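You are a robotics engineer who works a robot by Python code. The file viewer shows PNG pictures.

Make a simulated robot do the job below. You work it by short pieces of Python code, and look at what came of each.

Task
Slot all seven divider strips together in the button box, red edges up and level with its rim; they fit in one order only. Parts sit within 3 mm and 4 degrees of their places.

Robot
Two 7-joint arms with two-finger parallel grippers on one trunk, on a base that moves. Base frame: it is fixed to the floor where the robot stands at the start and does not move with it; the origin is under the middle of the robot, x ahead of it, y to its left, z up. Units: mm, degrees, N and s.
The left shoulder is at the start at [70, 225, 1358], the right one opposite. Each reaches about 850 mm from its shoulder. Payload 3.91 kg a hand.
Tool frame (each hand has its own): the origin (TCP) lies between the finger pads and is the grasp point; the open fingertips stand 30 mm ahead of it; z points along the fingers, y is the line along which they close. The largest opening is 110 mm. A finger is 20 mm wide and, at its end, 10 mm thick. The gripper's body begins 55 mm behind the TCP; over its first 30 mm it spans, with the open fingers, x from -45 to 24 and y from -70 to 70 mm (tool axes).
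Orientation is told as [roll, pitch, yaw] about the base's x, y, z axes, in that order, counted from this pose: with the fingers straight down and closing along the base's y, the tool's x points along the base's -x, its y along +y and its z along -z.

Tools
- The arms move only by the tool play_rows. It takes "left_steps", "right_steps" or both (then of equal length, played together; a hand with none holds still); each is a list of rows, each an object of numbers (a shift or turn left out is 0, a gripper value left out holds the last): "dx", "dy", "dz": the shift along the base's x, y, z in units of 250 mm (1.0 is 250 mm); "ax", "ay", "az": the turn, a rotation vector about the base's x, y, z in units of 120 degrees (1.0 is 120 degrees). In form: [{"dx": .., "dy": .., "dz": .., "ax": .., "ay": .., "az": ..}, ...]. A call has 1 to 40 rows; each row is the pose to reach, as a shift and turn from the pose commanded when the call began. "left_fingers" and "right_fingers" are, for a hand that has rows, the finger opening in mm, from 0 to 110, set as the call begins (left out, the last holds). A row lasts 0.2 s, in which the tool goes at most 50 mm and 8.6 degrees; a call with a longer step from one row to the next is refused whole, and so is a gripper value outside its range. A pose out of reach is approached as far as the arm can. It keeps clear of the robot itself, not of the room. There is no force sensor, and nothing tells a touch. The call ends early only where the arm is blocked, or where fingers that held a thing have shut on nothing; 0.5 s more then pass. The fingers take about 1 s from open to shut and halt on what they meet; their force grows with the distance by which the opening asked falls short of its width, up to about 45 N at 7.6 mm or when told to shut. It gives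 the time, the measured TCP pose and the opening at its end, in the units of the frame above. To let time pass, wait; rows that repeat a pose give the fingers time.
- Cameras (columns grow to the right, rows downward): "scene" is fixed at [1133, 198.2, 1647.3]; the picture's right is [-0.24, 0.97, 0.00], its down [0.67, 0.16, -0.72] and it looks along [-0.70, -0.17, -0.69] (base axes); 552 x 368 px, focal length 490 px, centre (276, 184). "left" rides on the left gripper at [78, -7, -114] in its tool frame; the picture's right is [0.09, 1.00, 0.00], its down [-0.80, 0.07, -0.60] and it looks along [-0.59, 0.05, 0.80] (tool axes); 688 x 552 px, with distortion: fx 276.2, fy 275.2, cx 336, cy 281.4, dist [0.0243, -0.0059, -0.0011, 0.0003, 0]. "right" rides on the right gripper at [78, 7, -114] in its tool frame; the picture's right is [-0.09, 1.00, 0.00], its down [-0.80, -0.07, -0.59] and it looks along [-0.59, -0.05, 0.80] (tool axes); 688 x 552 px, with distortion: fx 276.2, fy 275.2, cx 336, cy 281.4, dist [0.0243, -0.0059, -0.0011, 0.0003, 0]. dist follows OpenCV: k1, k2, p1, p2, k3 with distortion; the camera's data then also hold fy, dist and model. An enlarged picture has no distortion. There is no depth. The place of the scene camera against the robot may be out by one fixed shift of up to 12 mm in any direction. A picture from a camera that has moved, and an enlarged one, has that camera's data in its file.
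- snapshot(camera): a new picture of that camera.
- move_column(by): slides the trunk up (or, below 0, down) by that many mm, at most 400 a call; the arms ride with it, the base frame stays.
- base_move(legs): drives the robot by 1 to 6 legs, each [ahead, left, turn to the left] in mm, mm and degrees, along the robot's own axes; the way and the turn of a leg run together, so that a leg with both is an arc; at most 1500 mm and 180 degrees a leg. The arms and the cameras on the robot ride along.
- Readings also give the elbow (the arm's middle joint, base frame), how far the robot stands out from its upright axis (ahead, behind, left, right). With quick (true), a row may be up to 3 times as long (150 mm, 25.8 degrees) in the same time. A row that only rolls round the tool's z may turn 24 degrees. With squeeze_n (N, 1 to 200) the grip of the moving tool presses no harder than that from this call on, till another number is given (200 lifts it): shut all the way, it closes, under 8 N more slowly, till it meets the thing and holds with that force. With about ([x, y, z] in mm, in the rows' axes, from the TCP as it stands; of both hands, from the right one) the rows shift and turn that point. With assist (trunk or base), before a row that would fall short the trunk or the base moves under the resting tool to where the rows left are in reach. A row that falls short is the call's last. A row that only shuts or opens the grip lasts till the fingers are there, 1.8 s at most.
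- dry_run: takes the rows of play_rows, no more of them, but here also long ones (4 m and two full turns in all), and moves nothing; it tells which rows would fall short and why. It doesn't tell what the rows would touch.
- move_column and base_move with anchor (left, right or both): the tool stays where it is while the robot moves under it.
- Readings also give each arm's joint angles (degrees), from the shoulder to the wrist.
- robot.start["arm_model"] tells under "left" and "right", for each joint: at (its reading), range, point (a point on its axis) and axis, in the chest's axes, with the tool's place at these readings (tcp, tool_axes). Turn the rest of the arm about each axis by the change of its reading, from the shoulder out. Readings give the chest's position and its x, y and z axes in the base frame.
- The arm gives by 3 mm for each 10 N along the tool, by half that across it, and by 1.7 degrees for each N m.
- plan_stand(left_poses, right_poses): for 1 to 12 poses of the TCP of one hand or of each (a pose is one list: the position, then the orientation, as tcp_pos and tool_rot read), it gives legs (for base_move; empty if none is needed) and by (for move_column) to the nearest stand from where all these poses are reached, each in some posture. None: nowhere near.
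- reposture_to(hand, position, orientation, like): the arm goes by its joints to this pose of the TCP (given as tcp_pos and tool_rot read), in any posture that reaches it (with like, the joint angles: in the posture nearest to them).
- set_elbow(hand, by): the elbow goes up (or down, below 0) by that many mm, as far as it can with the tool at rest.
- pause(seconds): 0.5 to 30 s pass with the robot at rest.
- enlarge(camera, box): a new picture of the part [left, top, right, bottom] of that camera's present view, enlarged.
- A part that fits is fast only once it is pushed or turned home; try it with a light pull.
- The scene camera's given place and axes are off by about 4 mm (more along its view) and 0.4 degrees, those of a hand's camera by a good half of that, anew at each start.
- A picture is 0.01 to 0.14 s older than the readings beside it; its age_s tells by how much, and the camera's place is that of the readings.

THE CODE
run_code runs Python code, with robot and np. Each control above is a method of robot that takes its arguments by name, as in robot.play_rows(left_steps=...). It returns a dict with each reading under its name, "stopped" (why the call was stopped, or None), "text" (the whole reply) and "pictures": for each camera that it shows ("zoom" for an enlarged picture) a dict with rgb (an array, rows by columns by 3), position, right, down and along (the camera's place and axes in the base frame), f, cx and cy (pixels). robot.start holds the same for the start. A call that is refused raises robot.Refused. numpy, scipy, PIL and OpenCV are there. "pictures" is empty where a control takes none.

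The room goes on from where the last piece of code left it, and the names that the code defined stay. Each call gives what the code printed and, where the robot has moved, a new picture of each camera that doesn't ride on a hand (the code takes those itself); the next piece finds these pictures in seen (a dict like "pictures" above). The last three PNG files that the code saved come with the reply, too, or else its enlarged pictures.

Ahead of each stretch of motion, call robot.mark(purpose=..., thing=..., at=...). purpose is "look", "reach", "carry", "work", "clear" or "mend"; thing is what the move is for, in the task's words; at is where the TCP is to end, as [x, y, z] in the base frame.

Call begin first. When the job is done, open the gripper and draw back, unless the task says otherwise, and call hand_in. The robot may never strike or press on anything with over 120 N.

Request:
begin()

```text
The code runs in /workdir/runs/start0.
t: 0.0
left_tcp_pos: [430.9, 197.3, 1177.1]
left_tool_rot: [0.0, 0.1, 0.0]
left_opening: 109.9
left_joint angles: [120.2, 47.4, -110.2, 115.5, -83.8, 19.1, 155.5]
left_elbow: [259.8, 434.1, 1461.0]
right_tcp_pos: [398.0, -197.0, 1237.7]
right_tool_rot: [-0.1, 0.0, 0.0]
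right_opening: 109.7
right_joint angles: [-27.9, 139.0, 46.1, 123.8, -68.4, 37.2, 162.2]
right_elbow: [193.6, -409.5, 1562.3]
trunk travel left (down, up): [-853.0, 87.0]
robot x, y, heading: [1.4, 0.5, 0.0]
stands out: [481.0, 265.0, 506.0, 488.0]
chest position: [5.4, -0.6, 1358.2]
chest axes: [[1.0, 0.0, -0.0036], [0.0, 1.0, -0.0001], [0.0036, 0.0001, 1.0]]
at 0 s; pictures: scene
```

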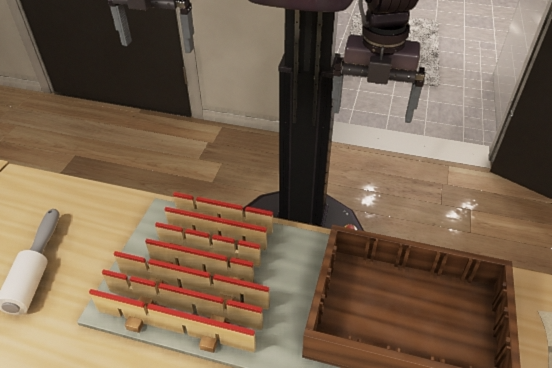

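```python
from PIL import Image
import cv2, json
print({k:v for k,v in robot.start.items() if k not in('pictures','text')})
def save(p,name):
    Image.fromarray(p['rgb']).save(name)
r=robot.enlarge(camera='scene',box=[70,170,290,368]); z1=r['pictures']['zoom']; save(z1,'z1.png'); print({k:v for k,v in z1.items() if k!='rgb'}, z1['rgb'].shape)
L0=robot.snapshot(camera='left')['pictures']['left']; save(L0,'L0.png')
R0=robot.snapshot(camera='right')['pictures']['right']; save(R0,'R0.png')
print({k:v for k,v in L0.items() if k!='rgb'})
print({k:v for k,v in R0.items() if k!='rgb'})
```

```text
{'stopped': None, 't': 0.0, 'left_tcp_pos': [430.9, 197.3, 1177.1], 'left_tool_rot': [0.0, 0.1, 0.0], 'left_opening': 109.9, 'left_joint angles': [120.2, 47.4, -110.2, 115.5, -83.8, 19.1, 155.5], 'left_elbow': [259.8, 434.1, 1461.0], 'right_tcp_pos': [398.0, -197.0, 1237.7], 'right_tool_rot': [-0.1, 0.0, 0.0], 'right_opening': 109.7, 'right_joint angles': [-27.9, 139.0, 46.1, 123.8, -68.4, 37.2, 162.2], 'right_elbow': [193.6, -409.5, 1562.3], 'trunk travel left (down, up)': [-853.0, 87.0], 'robot x, y, heading': [1.4, 0.5, 0.0], 'stands out': [481.0, 265.0, 506.0, 488.0], 'chest position': [5.4, -0.6, 1358.2], 'chest axes': [[1.0, 0.0, -0.0036], [0.0, 1.0, -0.0001], [0.0036, 0.0001, 1.0]], 'arm_model': {'left': {'at': [120.22, 47.4, -110.16, 115.47, -83.76, 19.07, 155.55], 'range': [[-66.0, 170.0], [-23.0, 147.0], [-147.0, 147.0], [2.0, 144.0], [-84.0, 84.0], [-115.0, 115.0], [-172.0, 172.0]], 'point': [[65.1, 154.9, 0.4], [65.1, 224.9, 0.4], [117.6, 291.1, 31.3], [255.6, 433.0, 104.4], [399.4, 187.1, 82.5], [422.2, 197.3, 11.8], [422.5, 197.3, -43.2]], 'axis': [[0.0, -1.0, -0.0001], [-0.5065, -0.0001, 0.8623], [-0.5837, -0.736, -0.3429], [0.2566, 0.2334, -0.9379], [-0.8582, -0.3913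, -0.3322], [-0.414, 0.9103, -0.0026], [-0.0063, 0.0, 1.0]], 'slides': [False, False, False, False, False, False, False], 'tcp': [423.4, 197.3, -178.2], 'tool_axes': [[-1.0, -0.0001, -0.0063], [-0.0001, 1.0, 0.0], [0.0063, 0.0, -1.0]]}, 'right': {'at': [-27.86, 139.03, 46.11, 123.75, -68.37, 37.21, 162.23], 'range': [[-66.0, 170.0], [-23.0, 147.0], [-147.0, 147.0], [2.0, 144.0], [-84.0, 84.0], [-115.0, 115.0], [-172.0, 172.0]], 'point': [[65.1, -155.1, 0.4], [65.1, -225.1, 0.4], [96.6, -284.1, 60.6], [186.9, -411.0, 203.0], [343.9, -183.0, 132.2], [387.5, -197.0, 72.8], [387.9, -197.0, 17.8]], 'axis': [[0.0, -1.0, -0.0001], [-0.8858, 0.0, 0.4641], [0.3504, -0.6558, 0.6687], [-0.4274, 0.5234, 0.7372], [0.7544, -0.2429, 0.6098], [0.3057, 0.9521, 0.0011], [0.0064, -0.0009, -1.0]], 'slides': [False, False, False, False, False, False, False], 'tcp': [388.7, -197.1, -117.2], 'tool_axes': [[-1.0, 0.0005, -0.0064], [0.0005, 1.0, -0.0009], [0.0064, -0.0009, -1.0]]}}}
{'position': array([1133. ,  198.2, 1647.3]), 'right': array([-0.2356,  0.9719,  0.    ]), 'down': array([ 0.6733,  0.1632, -0.7211]), 'along': array([-0.7008, -0.1699, -0.6928]), 'f': 910.9, 'cx': 454.4, 'cy': 26.0, 'age_s': 0.084} (368, 552, 3)
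{'position': array([ 354.3,  191.2, 1289.4]), 'right': array([-0.0874,  0.9962,  0.0013]), 'down': array([0.8008, 0.0695, 0.5948]), 'along': array([ 0.5924,  0.053 , -0.8039]), 'f': 276.2, 'cx': 336.0, 'cy': 281.4, 'fy': 275.2, 'dist': array([ 0.0243, -0.0059, -0.0011,  0.0003,  0.    ]), 'model': 'radial', 'age_s': 0.106}
{'position': array([ 320.3, -189.6, 1351.8]), 'right': array([ 8.93e-02,  9.96e-01, -6.00e-04]), 'down': array([ 0.8005, -0.0714,  0.595 ]), 'along': array([ 0.5926, -0.0536, -0.8037]), 'f': 276.2, 'cx': 336.0, 'cy': 281.4, 'fy': 275.2, 'dist': array([ 0.0243, -0.0059, -0.0011,  0.0003,  0.    ]), 'model': 'radial', 'age_s': 0.092}
at 0 s; pictures: z1.png, L0.png, R0.png
```

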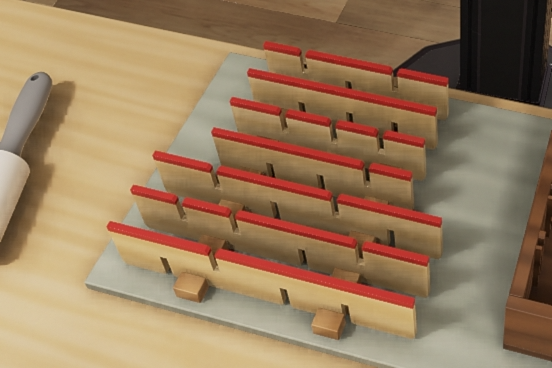

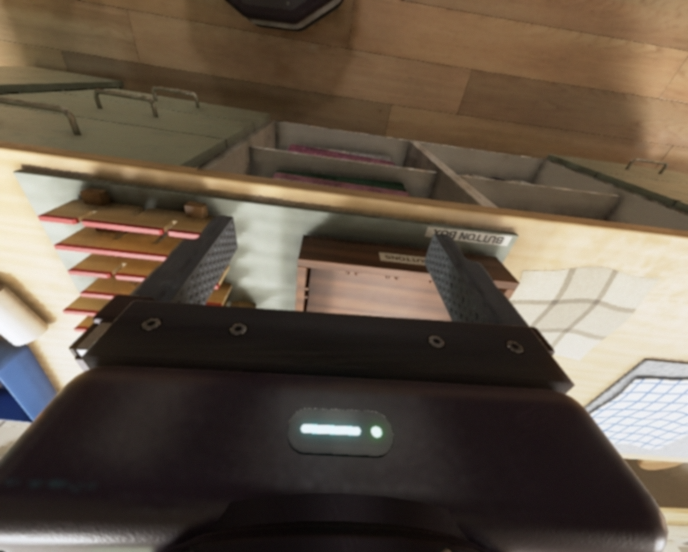

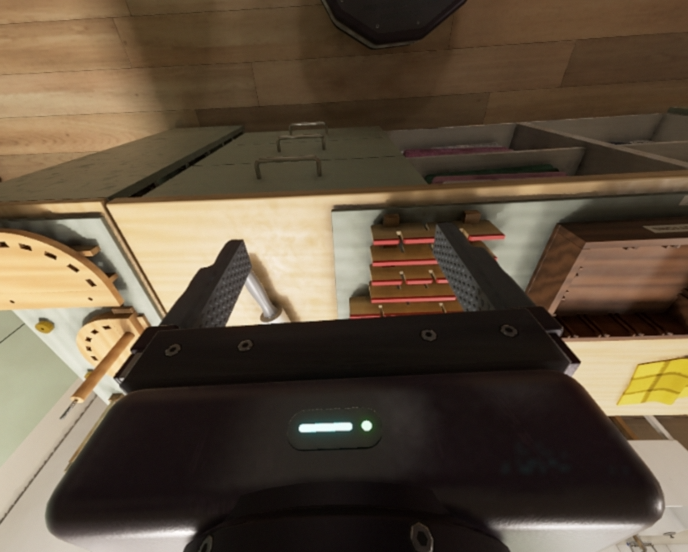

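```python
S0=robot.snapshot(camera='scene')['pictures']['scene']
print({k:v for k,v in S0.items() if k!='rgb'})
def mosaic(cam,x0,y0,nx,ny,w=92,h=None,sc=6):
    # returns dict like pic; scene only
    h=w*368/552
    tiles=[]
    for j in range(ny):
        row=[]
        for i in range(nx):
            z=robot.enlarge(camera=cam,box=[x0+i*w,y0+j*h,x0+(i+1)*w,y0+(j+1)*h])['pictures']['zoom']
            tiles.append(z)
    return tiles
T=mosaic('scene',70,184,3,3)
for z in T: print(z['f'],z['cx'],z['cy'],z['rgb'].shape)
```

```text
{'position': array([1133. ,  198.2, 1647.3]), 'right': array([-0.2356,  0.9719,  0.    ]), 'down': array([ 0.6733,  0.1632, -0.7211]), 'along': array([-0.7008, -0.1699, -0.6928]), 'f': 490.1, 'cx': 276.0, 'cy': 184.0, 'age_s': 0.084}
2940.5 1236.0 0.1 (368, 552, 3)
2940.5 684.0 0.1 (368, 552, 3)
2940.5 132.0 0.1 (368, 552, 3)
2937.3 1235.0 -367.4 (368, 552, 3)
2937.3 683.6 -367.4 (368, 552, 3)
2937.3 132.2 -367.4 (368, 552, 3)
2940.5 1236.0 -736.0 (368, 552, 3)
2940.5 684.0 -736.0 (368, 552, 3)
2940.5 132.0 -736.0 (368, 552, 3)
at 0 s; pictures: 012_zoom.png, 013_zoom.png, 014_zoom.png
```

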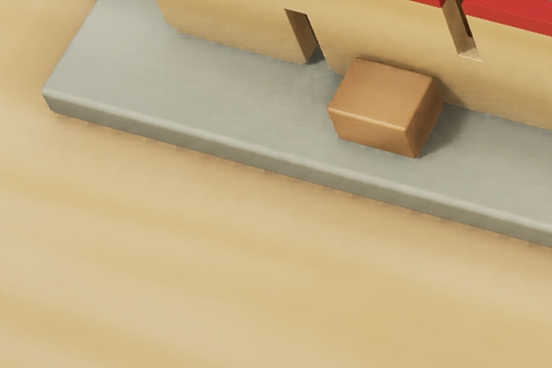

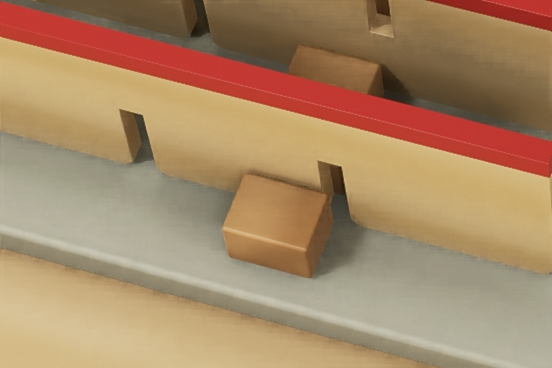

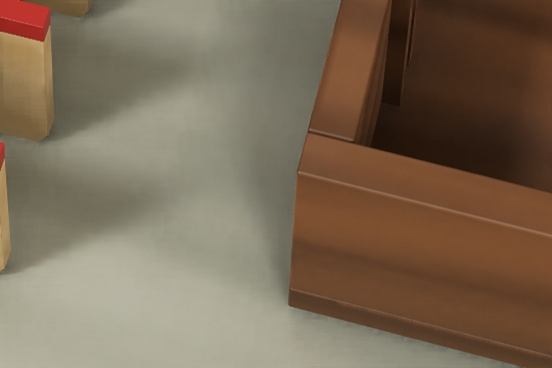

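```python
def big_scene(x0=60,y0=170,x1=540,y1=368,sc=6):
    f=S0['f']*sc; W=int((x1-x0)*sc); H=int((y1-y0)*sc)
    cx=(276-x0)*sc; cy=(184-y0)*sc
    out=np.zeros((H,W,3),np.uint8)
    ys=list(np.arange(y0,y1-60,56))+[y1-60]
    xs=list(np.arange(x0,x1-90,86))+[x1-90]
    for y in ys:
        for x in xs:
            z=robot.enlarge(camera='scene',box=[int(x),int(y),int(x+90),int(y+60)])['pictures']['zoom']
            s=f/z['f']
            # continuous coords (pixel centre = index+0.5 assumed)
            M=np.array([[s,0,cx-s*z['cx']+0.5*s-0.5],[0,s,cy-s*z['cy']+0.5*s-0.5]])
            w=cv2.warpAffine(z['rgb'],M,(W,H),flags=cv2.INTER_CUBIC)
            m=cv2.warpAffine(np.ones(z['rgb'].shape[:2],np.uint8)*255,M,(W,H),flags=cv2.INTER_NEAREST)
            m=cv2.erode(m,np.ones((5,5),np.uint8))>0
            out[m]=w[m]
    return dict(rgb=out,position=S0['position'],right=S0['right'],down=S0['down'],along=S0['along'],f=f,cx=cx,cy=cy)
B0=big_scene()
Image.fromarray(B0['rgb']).save('B0.png')
Image.fromarray(B0['rgb'][50:1188,50:1400]).save('B0a.png')
Image.fromarray(B0['rgb'][250:1188,1400:2880]).save('B0b.png')
print(B0['rgb'].shape)
```

```text
(1188, 2880, 3)
at 0 s; pictures: B0a.png, B0b.png
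```

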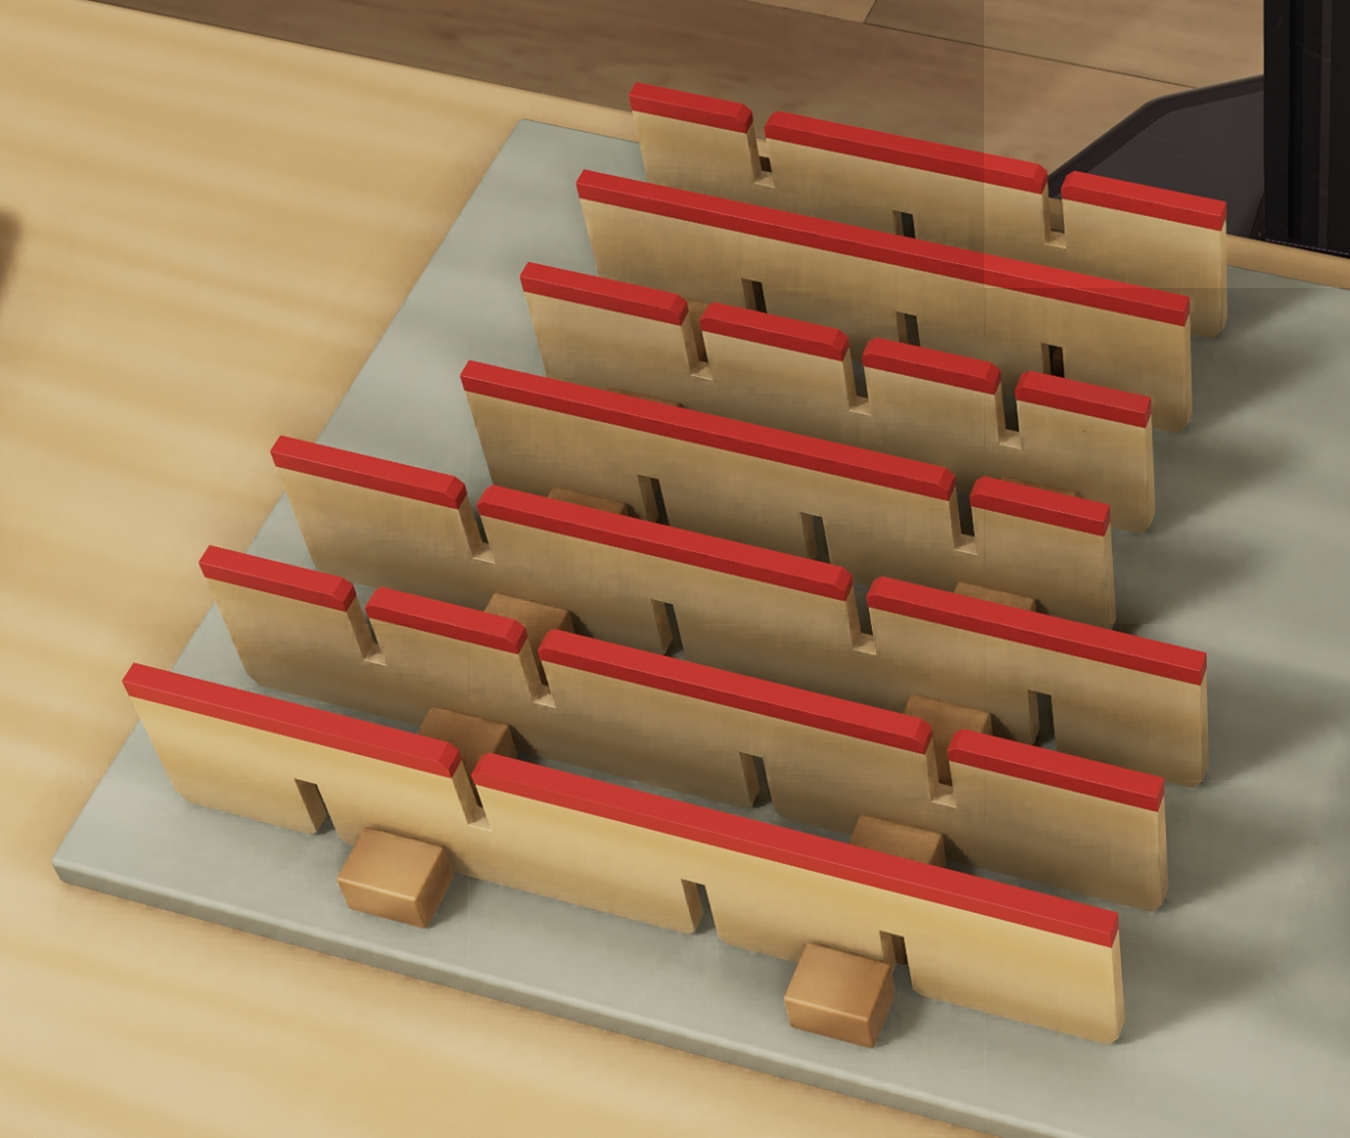

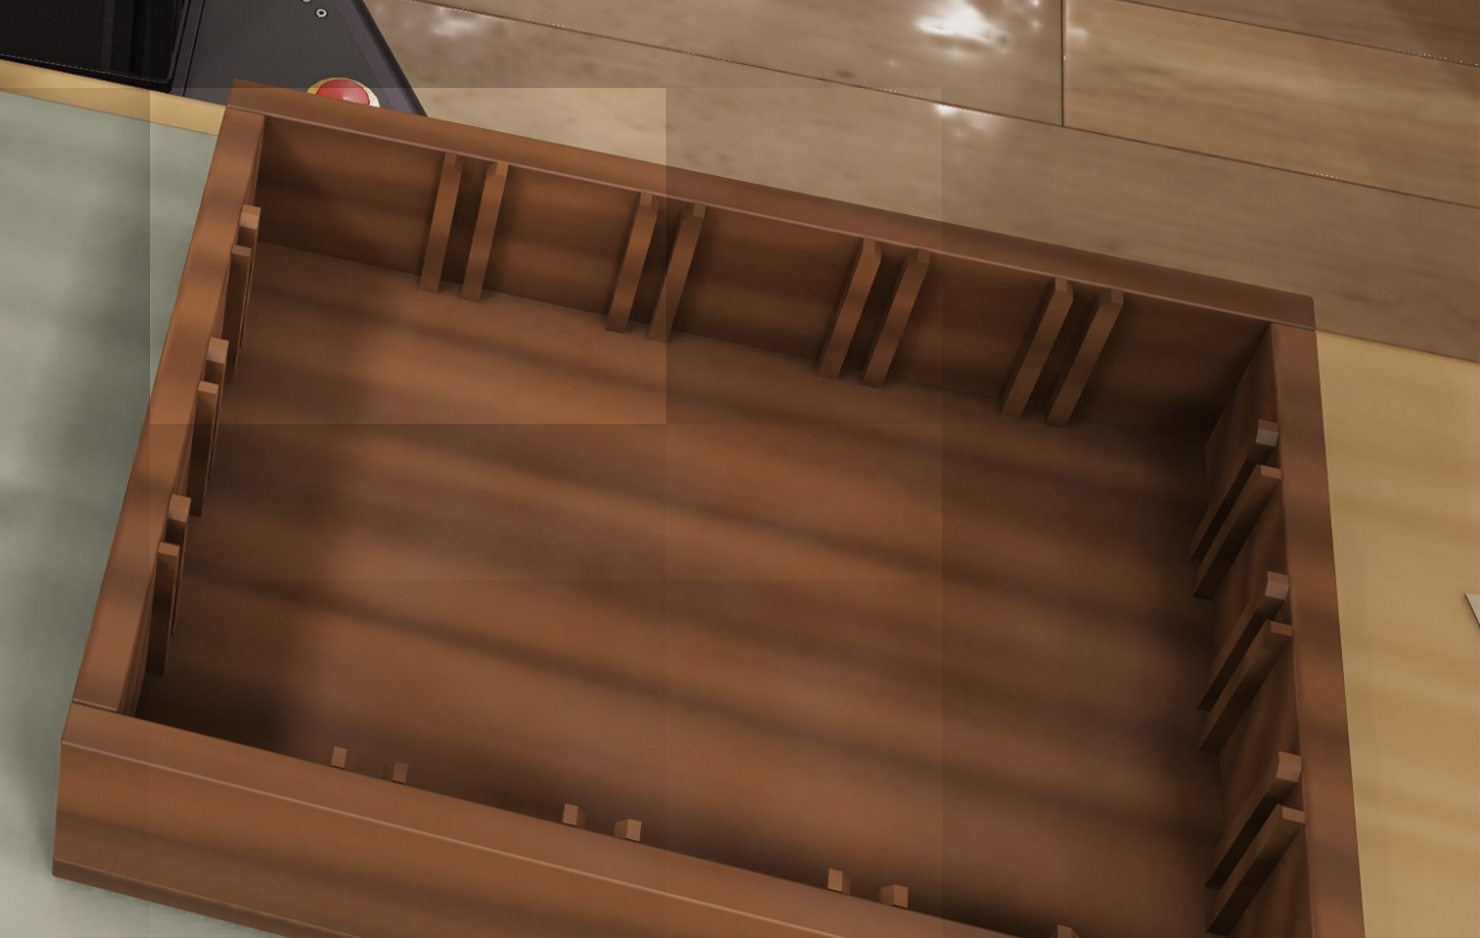

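```python
zl1=robot.enlarge(camera='left',box=[10,150,240,334])['pictures']['zoom']; save(zl1,'zl1.png')
zl2=robot.enlarge(camera='left',box=[290,180,530,372])['pictures']['zoom']; save(zl2,'zl2.png')
zr1=robot.enlarge(camera='right',box=[325,180,515,332])['pictures']['zoom']; save(zr1,'zr1.png')
for z in (zl1,zl2,zr1): print({k:v for k,v in z.items() if k!='rgb'}, z['rgb'].shape)
```

```text
{'position': array([ 354.3,  191.2, 1289.4]), 'right': array([-0.0874,  0.9962,  0.0013]), 'down': array([0.8008, 0.0695, 0.5948]), 'along': array([ 0.5924,  0.053 , -0.8039]), 'f': 825.4, 'cx': 963.3, 'cy': 390.3, 'age_s': 0.106} (548, 688, 3)
{'position': array([ 354.3,  191.2, 1289.4]), 'right': array([-0.0874,  0.9962,  0.0013]), 'down': array([0.8008, 0.0695, 0.5948]), 'along': array([ 0.5924,  0.053 , -0.8039]), 'f': 787.9, 'cx': 135.8, 'cy': 288.8, 'age_s': 0.106} (548, 688, 3)
{'position': array([ 320.3, -189.6, 1351.8]), 'right': array([ 8.93e-02,  9.96e-01, -6.00e-04]), 'down': array([ 0.8005, -0.0714,  0.595 ]), 'along': array([ 0.5926, -0.0536, -0.8037]), 'f': 995.0, 'cx': 44.4, 'cy': 364.9, 'age_s': 0.092} (548, 688, 3)
at 0 s; pictures: zl1.png, zl2.png, zr1.png
```

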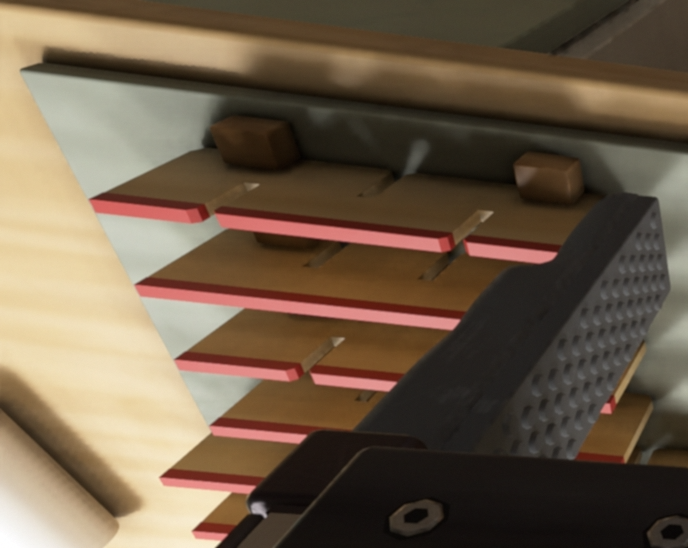

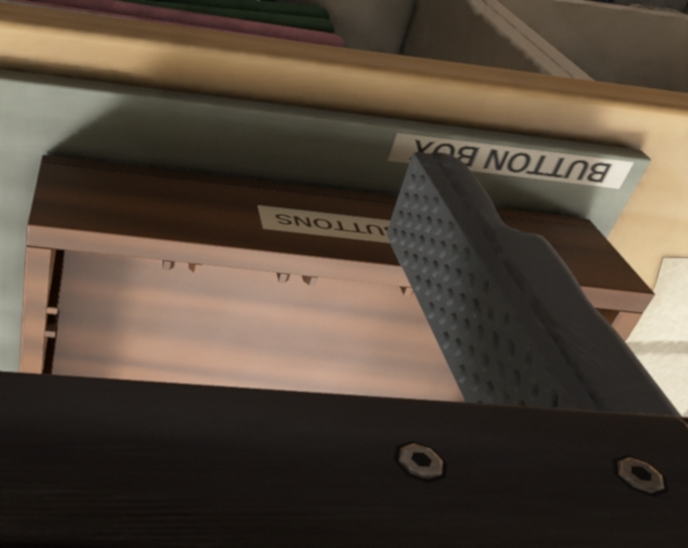

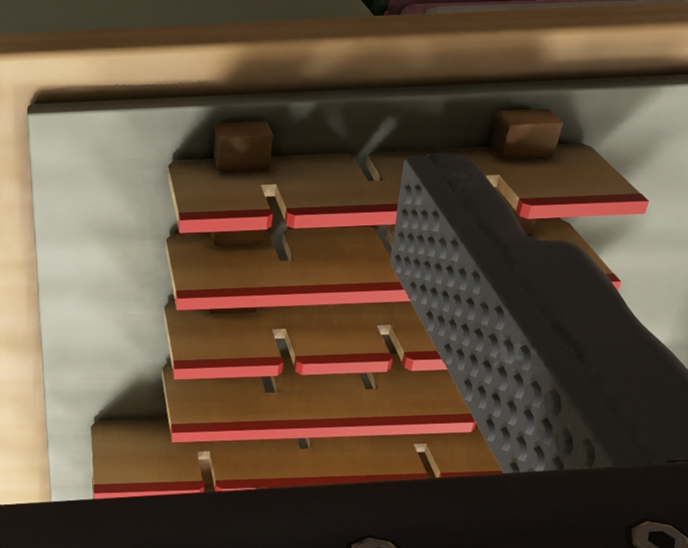

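```python
from scipy.spatial.transform import Rotation as Rot
from scipy.optimize import least_squares
np.set_printoptions(precision=2,suppress=True,linewidth=160)
def camR(p):
    M=np.array([p['right'],p['down'],p['along']],float).T
    u,s,vt=np.linalg.svd(M); return u@vt
def ray(p,u,v):
    d=camR(p)@np.array([(u-p['cx'])/p['f'],(v-p['cy'])/p.get('fy',p['f']),1.]); return np.array(p['position'],float),d/np.linalg.norm(d)
def proj(p,X):
    c=(np.atleast_2d(X)-p['position'])@camR(p)
    return np.c_[p['cx']+p['f']*c[:,0]/c[:,2],p['cy']+p.get('fy',p['f'])*c[:,1]/c[:,2]]
def tri(obs):
    A=np.zeros((3,3));b=np.zeros(3);rs=[ray(*o) for o in obs]
    for o,d in rs:
        P=np.eye(3)-np.outer(d,d);A+=P;b+=P@o
    X=np.linalg.solve(A,b)
    return X,np.array([np.linalg.norm(np.cross(X-o,d)) for o,d in rs])
def onz(p,u,v,z):
    o,d=ray(p,u,v); return o+d*(z-o[2])/d[2]
# S1 left top corner (far side from robot): B0a (629,94) ; zl1 (94,212); zr1 (180,233)
for ob in ([(B0,629+50,94+50),(zl1,94,212),(zr1,180,233)],
           [(B0,576+50,182+50),(zl1,140,296),(zr1,177,309)],
           [(B0,521+50,274+50),(zl1,179,369),(zr1,175,379)],
           [(B0,521+50,119+50),(zl1,21,69),(zr1,27,113)],
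           [(B0,1224+50,213+50),(zr1,646,212)],
           [(B0,234+1400,80+250),(zl2,28,225)],
           [(B0,1313+1400,297+250),(zl2,654,294)],
           ):
    print(tri(ob), tri(ob[1:]) if len(ob)>2 else '')
```

```text
(array([ 529.25, -151.24,  976.35]), array([1.68, 3.32, 2.79])) (array([ 529.72, -150.63,  975.21]), array([2.9, 2.9]))
(array([ 568.89, -152.89,  975.65]), array([1.63, 2.94, 2.39])) (array([ 569.36, -152.29,  974.62]), array([2.51, 2.51]))
(array([ 608.36, -154.28,  975.64]), array([1.36, 2.97, 2.53])) (array([ 608.69, -153.73,  974.91]), array([2.65, 2.65]))
(array([ 494.97, -214.31,  914.96]), array([2.53, 3.76, 2.93])) (array([ 495.7 , -213.78,  912.78]), array([3.02, 3.02]))
(array([537.51,  45.08, 979.19]), array([1.86, 1.86])) 
(array([545.13, 159.48, 987.99]), array([0.27, 0.27])) 
(array([557.15, 460.03, 989.76]), array([2.42, 2.42]))
at 0 s; pictures: none, as the robot has not moved
```

```python
zt=977.
A=lambda u,v,z: onz(B0,u+50,v+50,z)
Bx=lambda u,v,z: onz(B0,u+1400,v+250,z)
# top face corners: (left-far(robot side), left-near(camera side), right-far, right-near)
tops={'S1':[(636,83),(629,94),(1226,202),(1224,214)],
'S2':[(583,170),(576,182),(1190,297),(1187,309)],
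'S3':[(528,262),(521,274),(1151,399),(1149,412)],
'S4':[(468,360),(461,374),(1110,506),(1107,520)],
'L5':[(279,436),(271,450),(1206,654),(1204,669)],
'L6':[(208,546),(199,562),(1164,779),(1162,795)],
'L7':[(133,663),(123,679),(1118,913),(1115,931)]}
slots={'S1':[(755,183,775,187),(893,210,913,214),(1044,244,1065,248)],
'S2':[(741,278,762,282),(896,311,917,316),(1042,343,1063,348)],
'S3':[(691,374,713,379),(849,409,871,414),(999,443,1021,448)],
'S4':[(637,474,659,479),(800,512,822,517),(955,548,977,553)],
'L5':[(472,558,495,564),(651,598,674,603),(853,649,876,654),(1028,689,1052,695)],
'L6':[(363,659,386,664),(534,702,556,708),(739,752,763,758),(932,801,956,807)],
'L7':[(294,778,318,784),(467,823,490,829),(681,878,705,884),(879,930,904,936)]}
def onplane(p,u,v,P0,n):
    o,d=ray(p,u,v); return o+d*np.dot(P0-o,n)/np.dot(d,n)
for k,c in tops.items():
    P=np.array([A(u,v,zt) for u,v in c]); e=P[3]-P[1]; L=np.linalg.norm(e); e/=L; n=np.array([e[1],-e[0],0])
    C=P.mean(0)
    print(k,'C',C,'L %.1f'%L,'ang %.2f'%np.degrees(np.arctan2(e[1],e[0])),'t %.1f %.1f'%(np.dot(P[1]-P[0],n),np.dot(P[3]-P[2],n)))
    for s in slots[k]:
        a=onplane(B0,s[0]+50,s[1]+50,P[1],n);b=onplane(B0,s[2]+50,s[3]+50,P[1],n)
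        print('    s %.1f w %.1f dz %.1f'%(np.dot((a+b)/2-C,e),np.dot(b-a,e),(a[2]+b[2])/2-zt))
    if k=='L7':
        for uv in [(315,833),(338,840),(695,934),(719,941),(1112,1044),(1122,1028),(189,801),(1116,946)]:
            a=onplane(B0,uv[0]+50,uv[1]+50,P[1],n); print('   pt',uv,np.dot(a-C,e).round(1),(a[2]-zt).round(1))
zr=986.
P=np.array([Bx(234,80,zr),Bx(1313,297,zr),Bx(62,742,zr),Bx(264,116,zr),Bx(1271,324,zr),Bx(118,712,zr)]);print(P)
e=P[1]-P[0];print(np.linalg.norm(e));e/=np.linalg.norm(e);n=np.array([e[1],-e[0],0]);print(np.degrees(np.arctan2(e[1],e[0])))
print([(np.dot(p-P[0],n).round(1),np.dot(p-P[0],e).round(1)) for p in P])
for uv in [(451,156),(501,166),(646,196),(699,207),(869,243),(923,255),(1061,283),(1116,294),(340,751),(401,766),(571,808),(634,824),(836,874),(901,890),(1064,930),(251,209),(241,251),(218,342),(208,387),(181,499),(169,548),(1268,426),(1271,472),(1277,578),(1281,629),(1289,759),(1293,816)]:
    p=Bx(*uv,zr); print(uv,np.dot(p-P[0],n).round(1),np.dot(p-P[0],e).round(1))
```

```text
S1 C [529.21 -53.41 977.  ] L 199.0 ang 88.34 t 5.2 5.0
    s -56.1 w 7.0 dz -30.6
    s -8.3 w 6.9 dz -29.9
    s 43.1 w 7.1 dz -31.3
S2 C [569.46 -54.72 977.  ] L 198.8 ang 88.39 t 5.3 4.8
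    s -44.2 w 7.1 dz -29.8
    s 7.8 w 6.9 dz -30.1
    s 55.7 w 6.8 dz -30.6
S3 C [609.7  -55.81 977.  ] L 199.0 ang 88.10 t 5.0 4.8
    s -44.3 w 7.3 dz -30.7
    s 7.4 w 7.1 dz -30.5
    s 55.4 w 7.0 dz -30.7
S4 C [649.86 -57.17 977.  ] L 198.7 ang 88.21 t 5.4 4.9
    s -44.3 w 7.1 dz -29.9
    s 7.5 w 6.9 dz -30.1
    s 55.6 w 6.8 dz -30.3
L5 C [690.06 -58.44 977.  ] L 278.4 ang 88.20 t 5.2 4.7
    s -78.4 w 7.2 dz -31.2
    s -22.0 w 7.1 dz -29.5
    s 39.4 w 6.9 dz -30.9
    s 91.6 w 7.0 dz -30.1
L6 C [730.16 -59.59 977.  ] L 278.3 ang 88.33 t 5.5 4.7
    s -92.1 w 7.2 dz -29.9
    s -40.0 w 6.6 dz -30.7
    s 21.4 w 7.0 dz -30.3
    s 77.3 w 6.9 dz -31.1
L7 C [769.99 -60.91 977.  ] L 278.1 ang 88.21 t 5.2 4.9
    s -91.9 w 7.3 dz -30.1
    s -40.7 w 6.8 dz -30.3
    s 21.5 w 6.9 dz -30.1
    s 77.2 w 7.0 dz -30.6
   pt (315, 833) -96.1 -58.5
   pt (338, 840) -89.2 -59.0
   pt (695, 934) 17.9 -59.4
   pt (719, 941) 24.9 -59.8
   pt (1112, 1044) 136.5 -59.8
   pt (1122, 1028) 139.6 -49.6
   pt (189, 801) -135.5 -59.0
   pt (1116, 946) 139.3 -7.4
[[543.32 159.1  986.  ]
 [552.1  464.01 986.  ]
 [767.34 151.51 986.  ]
 [555.22 169.89 986.  ]
 [564.59 451.77 986.  ]
 [756.11 163.4  986.  ]]
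305.03706418276397
88.35210358877526
[(np.float64(0.0), np.float64(0.0)), (np.float64(0.0), np.float64(305.0)), (np.float64(224.1), np.float64(-1.1)), (np.float64(11.6), np.float64(11.1)), (np.float64(12.8), np.float64(293.2)), (np.float64(212.6), np.float64(10.4))]
(451, 156) 12.4 66.4
(501, 166) 12.3 80.9
(646, 196) 12.5 122.5
(699, 207) 12.6 137.5
(869, 243) 13.1 185.0
(923, 255) 13.5 199.8
(1061, 283) 13.5 237.3
(1116, 294) 13.4 252.1
(340, 751) 208.5 65.1
(401, 766) 208.6 80.1
(571, 808) 208.7 121.3
(634, 824) 208.9 136.3
(836, 874) 209.1 183.7
(901, 890) 209.2 198.7
(1064, 930) 209.3 235.7
(251, 209) 47.1 13.7
(241, 251) 62.8 13.7
(218, 342) 95.6 13.3
(208, 387) 111.0 13.5
(181, 499) 147.9 13.4
(169, 548) 163.3 13.3
(1268, 426) 48.5 290.3
(1271, 472) 63.6 290.2
(1277, 578) 97.0 289.7
(1281, 629) 112.3 289.7
(1289, 759) 149.5 289.3
(1293, 816) 165.0 289.3
at 0 s; pictures: none, as the robot has not moved
```

```python
AM=robot.start['arm_model']['left']
R_0=np.diag([-1.,1,-1])
def Rtool(rpy): return Rot.from_euler('xyz',rpy,degrees=True).as_matrix()@R_0
def fk(q):
    R=np.eye(3);t=np.zeros(3);el=None
    for i in range(7):
        a=np.array(AM['axis'][i]);p=np.array(AM['point'][i])
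        if i==3: el=R@p+t
        Ri=Rot.from_rotvec(a/np.linalg.norm(a)*np.radians(q[i]-AM['at'][i])).as_matrix()
        t=t+R@(p-Ri@p);R=R@Ri
    return R@np.array(AM['tcp'])+t,R@np.array(AM['tool_axes']).T,el
rng_=np.array(AM['range']);mid=rng_.mean(1);half=(rng_[:,1]-rng_[:,0])/2
def ik(P,yaw,chest,q0):
    Rt=Rtool([0,0,yaw])
    def f(q):
        p,R,_=fk(q)
        return np.r_[p+chest-P,np.degrees(Rot.from_matrix(R@Rt.T).as_rotvec())*5,((q-mid)/half)**5*0.5]
    s=least_squares(f,np.clip(q0,rng_[:,0]+.1,rng_[:,1]-.1),bounds=(rng_[:,0],rng_[:,1]))
    return s.x,np.linalg.norm(s.fun[:6]),fk(s.x)[2]+chest
poses=[([770,-61,965],-92),([770,-61,1070],-92),([770,-61,965],-272),([529,-53,965],-92),([529,-53,1070],-92),([529,-53,1070],-272),([700,308,975],-92),([700,308,1050],-272),([600,310,1050],-272),([660,400,1050],-182),([660,400,975],-2),([660,230,1050],-2)]
for chest in ([155,-130,1358],[135,-130,1300]):
    print(chest)
    for P,y in poses:
        q0=np.array(AM['at'],float);q0[6]=120+y
        q,e,el=ik(np.array(P),y,np.array(chest),q0);print(P,y,q.round(0),round(e,2),el.round(0))
print(robot.plan_stand(left_poses=[P+[0,0,(y+180)%360-180] for P,y in poses])['text'])
def rawray(p,u,v):
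    K=np.array([[p['f'],0,p['cx']],[0,p['fy'],p['cy']],[0,0,1]]);x=cv2.undistortPoints(np.array([[[u,v]]],float),K,p['dist'])[0,0]
    d=camR(p)@np.r_[x,1];return p['position'],d
for z in (0,100,200,300):
    o,d=rawray(R0,375,47);print('base front',o+d*(z-o[2])/d[2])
o,d=rawray(R0,450,120);print('cab floor',o+d*(0-o[2])/d[2])
o,d=rawray(R0,450,188);print('table edge',o+d*(908-o[2])/d[2])
```

```text
[155, -130, 1358]
[770, -61, 965] -92 [  84.   -6. -122.   30.  -68.   23.   40.] 0.0 [ 514.   49. 1316.]
[770, -61, 1070] -92 [ 100.   -0. -126.   48.  -69.   31.   49.] 0.0 [ 517.   76. 1401.]
[770, -61, 965] -272 [  85.   -5. -125.   33.  -65.   26. -137.] 0.0 [ 515.   51. 1322.]
[529, -53, 965] -92 [  91.   24. -117.  109.  -64.   -7.   81.] 0.0 [ 501.  202. 1355.]
[529, -53, 1070] -92 [ 112.   25. -119.  119.  -64.    9.   89.] 0.0 [ 483.  204. 1455.]
[529, -53, 1070] -272 [ 112.   25. -119.  119.  -64.    9.  -91.] 0.0 [ 483.  204. 1455.]
[700, 308, 975] -92 [  88.   49. -114.   59.  -67.   12.   11.] 0.0 [ 431.  308. 1343.]
[700, 308, 1050] -272 [ 106.   49. -131.   67.  -67.   21. -164.] 0.0 [ 424.  311. 1405.]
[600, 310, 1050] -272 [ 112.   71. -126.   93.  -74.    6. -161.] 0.0 [ 331.  373. 1390.]
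[660, 400, 1050] -182 [ 103.   59. -124.   61.  -73.   17.  -90.] 0.0 [ 385.  345. 1385.]
[660, 400, 975] -2 [  86.   57. -113.   54.  -67.   13.   88.] 0.0 [ 397.  337. 1340.]
[660, 230, 1050] -2 [ 106.   54. -122.   87.  -71.   10.  120.] 0.0 [ 404.  329. 1400.]
[135, -130, 1300]
[770, -61, 965] -92 [  91.   -9. -132.   29.  -67.   36.   43.] 0.01 [ 495.   35. 1292.]
[770, -61, 1070] -92 [ 105.   -6. -135.   40.  -70.   45.   46.] 0.0 [ 489.   47. 1367.]
[770, -61, 965] -272 [  91.   -8. -134.   31.  -66.   38. -135.] 0.01 [ 495.   37. 1295.]
[529, -53, 965] -92 [ 102.   24. -119.  111.  -64.    3.   83.] 0.0 [ 477.  200. 1353.]
[529, -53, 1070] -92 [ 122.   24. -119.  117.  -64.   20.   88.] 0.0 [ 442.  203. 1442.]
[529, -53, 1070] -272 [ 122.   24. -119.  117.  -64.   20.  -92.] 0.0 [ 442.  202. 1442.]
[700, 308, 975] -92 [  97.   46. -122.   57.  -71.   19.   11.] 0.0 [ 422.  297. 1320.]
[700, 308, 1050] -272 [ 113.   44. -137.   62.  -71.   29. -165.] 0.0 [ 414.  291. 1378.]
[600, 310, 1050] -272 [ 124.   65. -134.   90.  -78.   14. -161.] 0.0 [ 322.  362. 1368.]
[660, 400, 1050] -182 [ 112.   53. -132.   56.  -77.   24.  -92.] 0.0 [ 382.  327. 1359.]
[660, 400, 975] -2 [  97.   54. -122.   52.  -72.   19.   88.] 0.0 [ 389.  328. 1314.]
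[660, 230, 1050] -2 [ 116.   50. -129.   84.  -74.   19.  119.] 0.0 [ 391.  313. 1381.]
legs: [[150.0, -150.0, 0.0], [0.0, 0.0, -15.0]]
by: -100.0
base front [252.55 -39.74   0.  ]
base front [257.56 -50.82 100.  ]
base front [262.57 -61.91 200.  ]
base front [267.59 -72.99 300.  ]
cab floor [515.24 273.85   0.  ]
table edge [479.27 -22.36 908.  ]
at 0 s; pictures: scene
```

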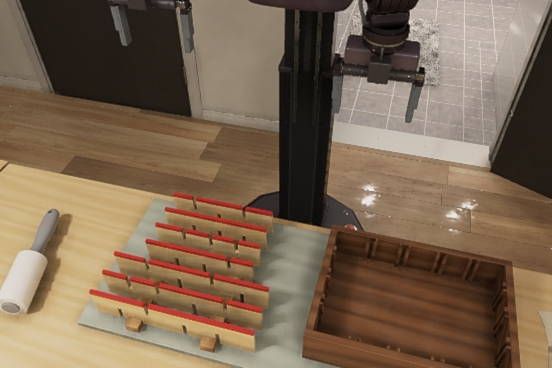

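```python
def crop(p,x0,y0,x1,y1,s=2,g=1.0):
    im=p['rgb'][y0:y1,x0:x1]
    im=(255*(im/255.)**g).astype(np.uint8)
    return cv2.resize(im,None,fx=s,fy=s,interpolation=cv2.INTER_CUBIC)
Image.fromarray(crop(B0,2180,470,2560,700,3.5,0.6)).save('c1.png')
Image.fromarray(crop(B0,2560,640,2800,1188,2.2,0.6)).save('c2.png')
Image.fromarray(crop(B0,700,740,1240,1120,2.5)).save('c3.png')
```

```text
at 0 s; pictures: c1.png, c2.png, c3.png
```

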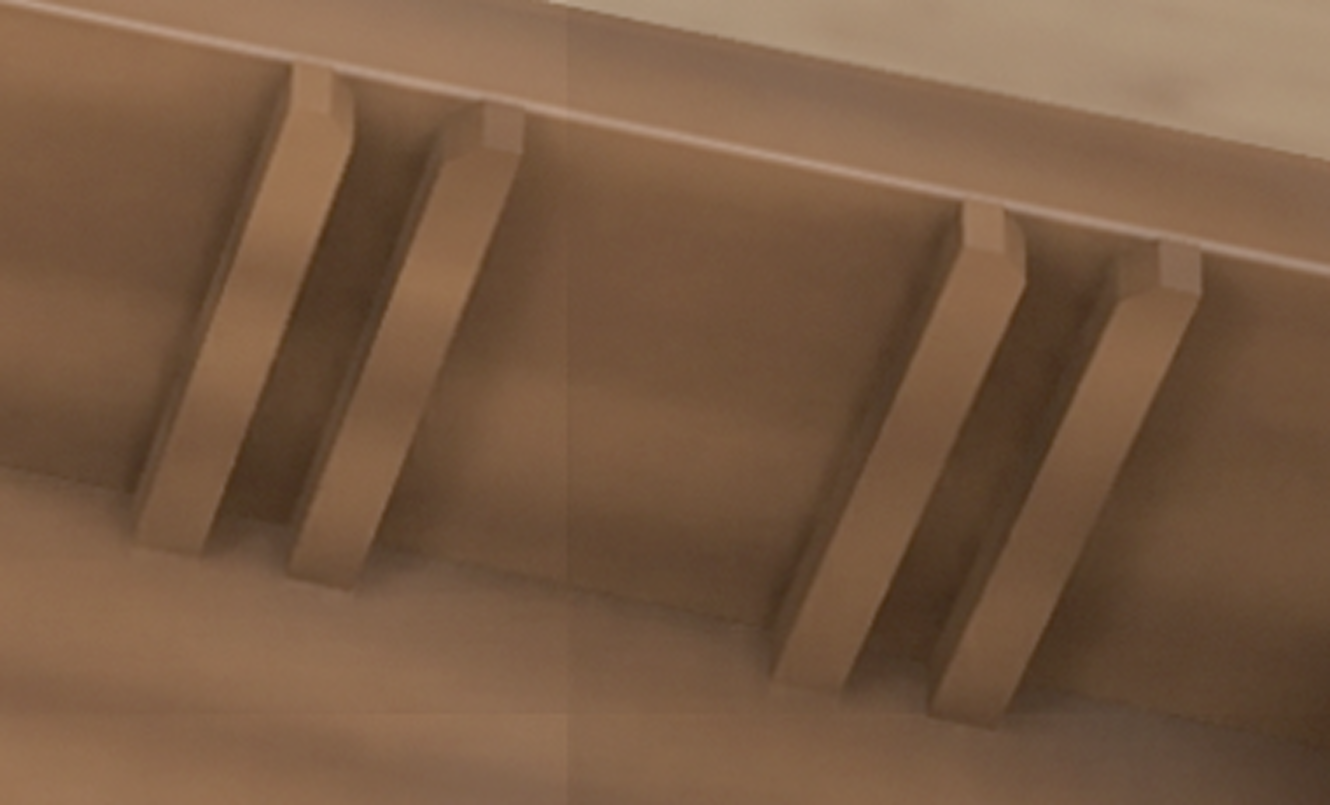

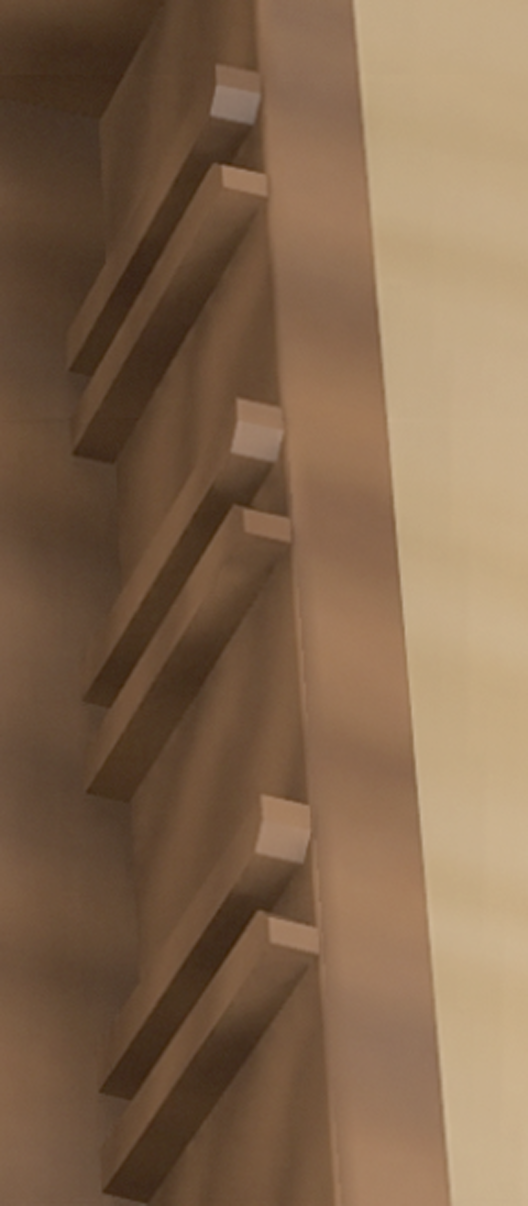

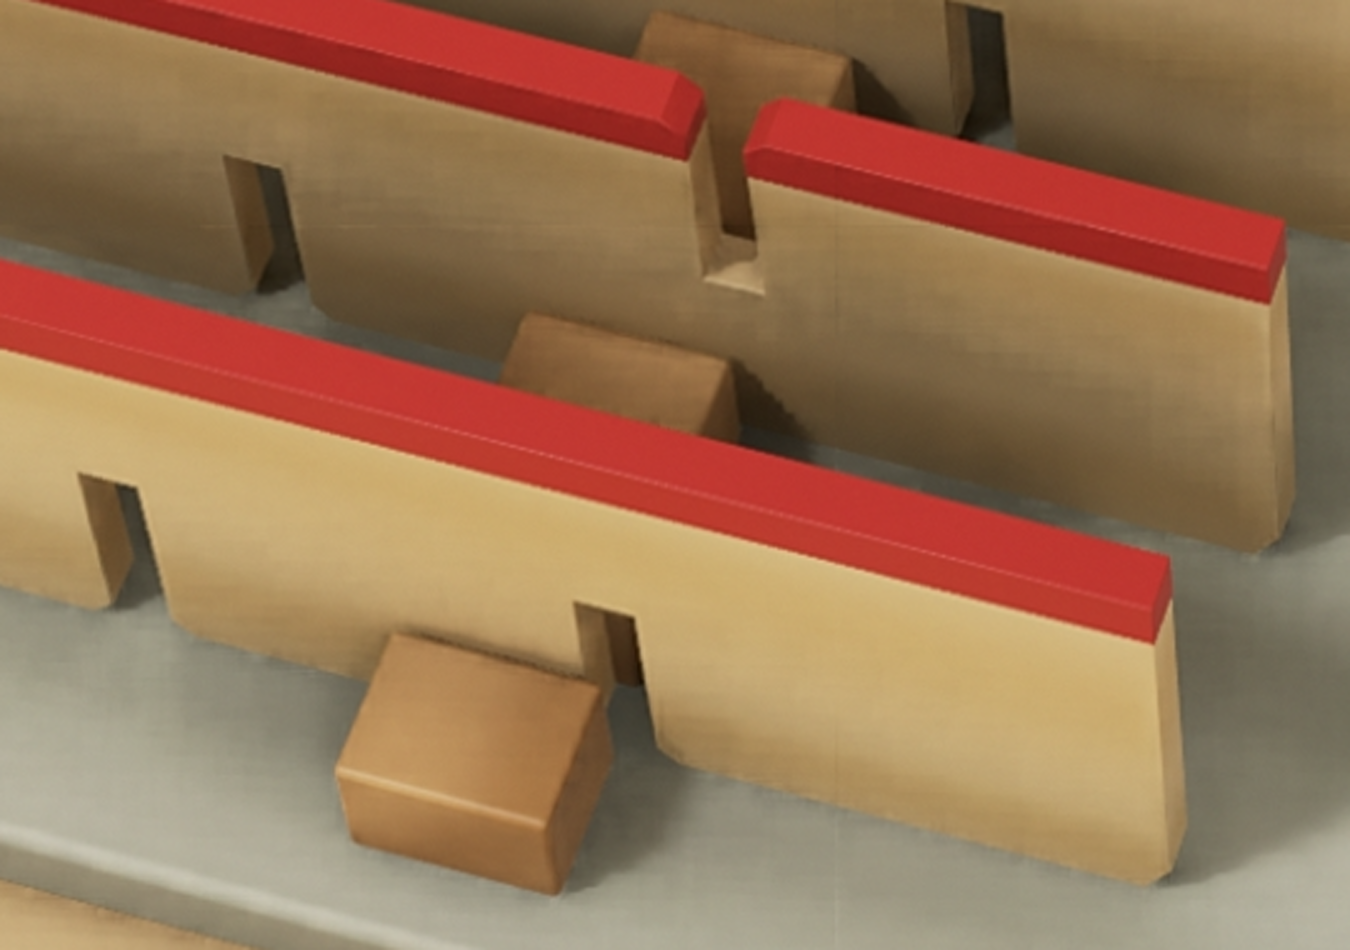

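```python
def big(cam,x0,y0,x1,y1,sc):
    s0=robot.snapshot(camera=cam); p=s0['pictures'][cam]
    Hh,Ww=p['rgb'].shape[:2]; tw=int(Ww/sc); th=int(Hh/sc)
    f=p['f']*sc; W=int((x1-x0)*sc); H=int((y1-y0)*sc); cx=(p['cx']-x0)*sc; cy=(p['cy']-y0)*sc
    acc=np.zeros((H,W,3),np.float32); wa=np.zeros((H,W),np.float32)
    nx=max(1,int(np.ceil((x1-x0-tw)/(tw*0.8)))+1); ny=max(1,int(np.ceil((y1-y0-th)/(th*0.8)))+1)
    for y in np.linspace(y0,y1-th,ny):
        for x in np.linspace(x0,x1-tw,nx):
            z=robot.enlarge(camera=cam,box=[int(x),int(y),int(x)+tw,int(y)+th])['pictures']['zoom']
            s=f/z['f']; h,w=z['rgb'].shape[:2]
            M=np.array([[s,0,cx-s*z['cx']+0.5*s-0.5],[0,s,cy-s*z['cy']+0.5*s-0.5]])
            wt=np.outer(np.clip(np.minimum(np.arange(h),np.arange(h)[::-1])-2,0,100),np.clip(np.minimum(np.arange(w),np.arange(w)[::-1])-2,0,100)).astype(np.float32)
            m=cv2.warpAffine(wt,M,(W,H)); acc+=cv2.warpAffine(z['rgb'],M,(W,H),flags=cv2.INTER_CUBIC)*m[...,None]; wa+=m
    out=(acc/np.maximum(wa,1e-3)[...,None]).clip(0,255).astype(np.uint8)
    return dict(rgb=out,position=z['position'],right=z['right'],down=z['down'],along=z['along'],f=f,cx=cx-.5,cy=cy-.5,cam=cam,rd={k:v for k,v in s0.items() if k not in('pictures',)})
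import time;t0=time.time()
HL0=big('left',0,130,688,340,5); HR0=big('right',300,170,688,350,5); SC0=big('scene',60,0,540,368,6)
print(time.time()-t0); print(HL0['rd'])
save(HL0,'c1.png');save(HR0,'c2.png');Image.fromarray(crop(SC0,1550,150,2300,800,1.6,0.7)).save('c3.png')
```

```text
61.7063672542572
{'stopped': None, 'text': 'taken', 'taken': ''}
at 0 s; pictures: c2.png, c3.png
```

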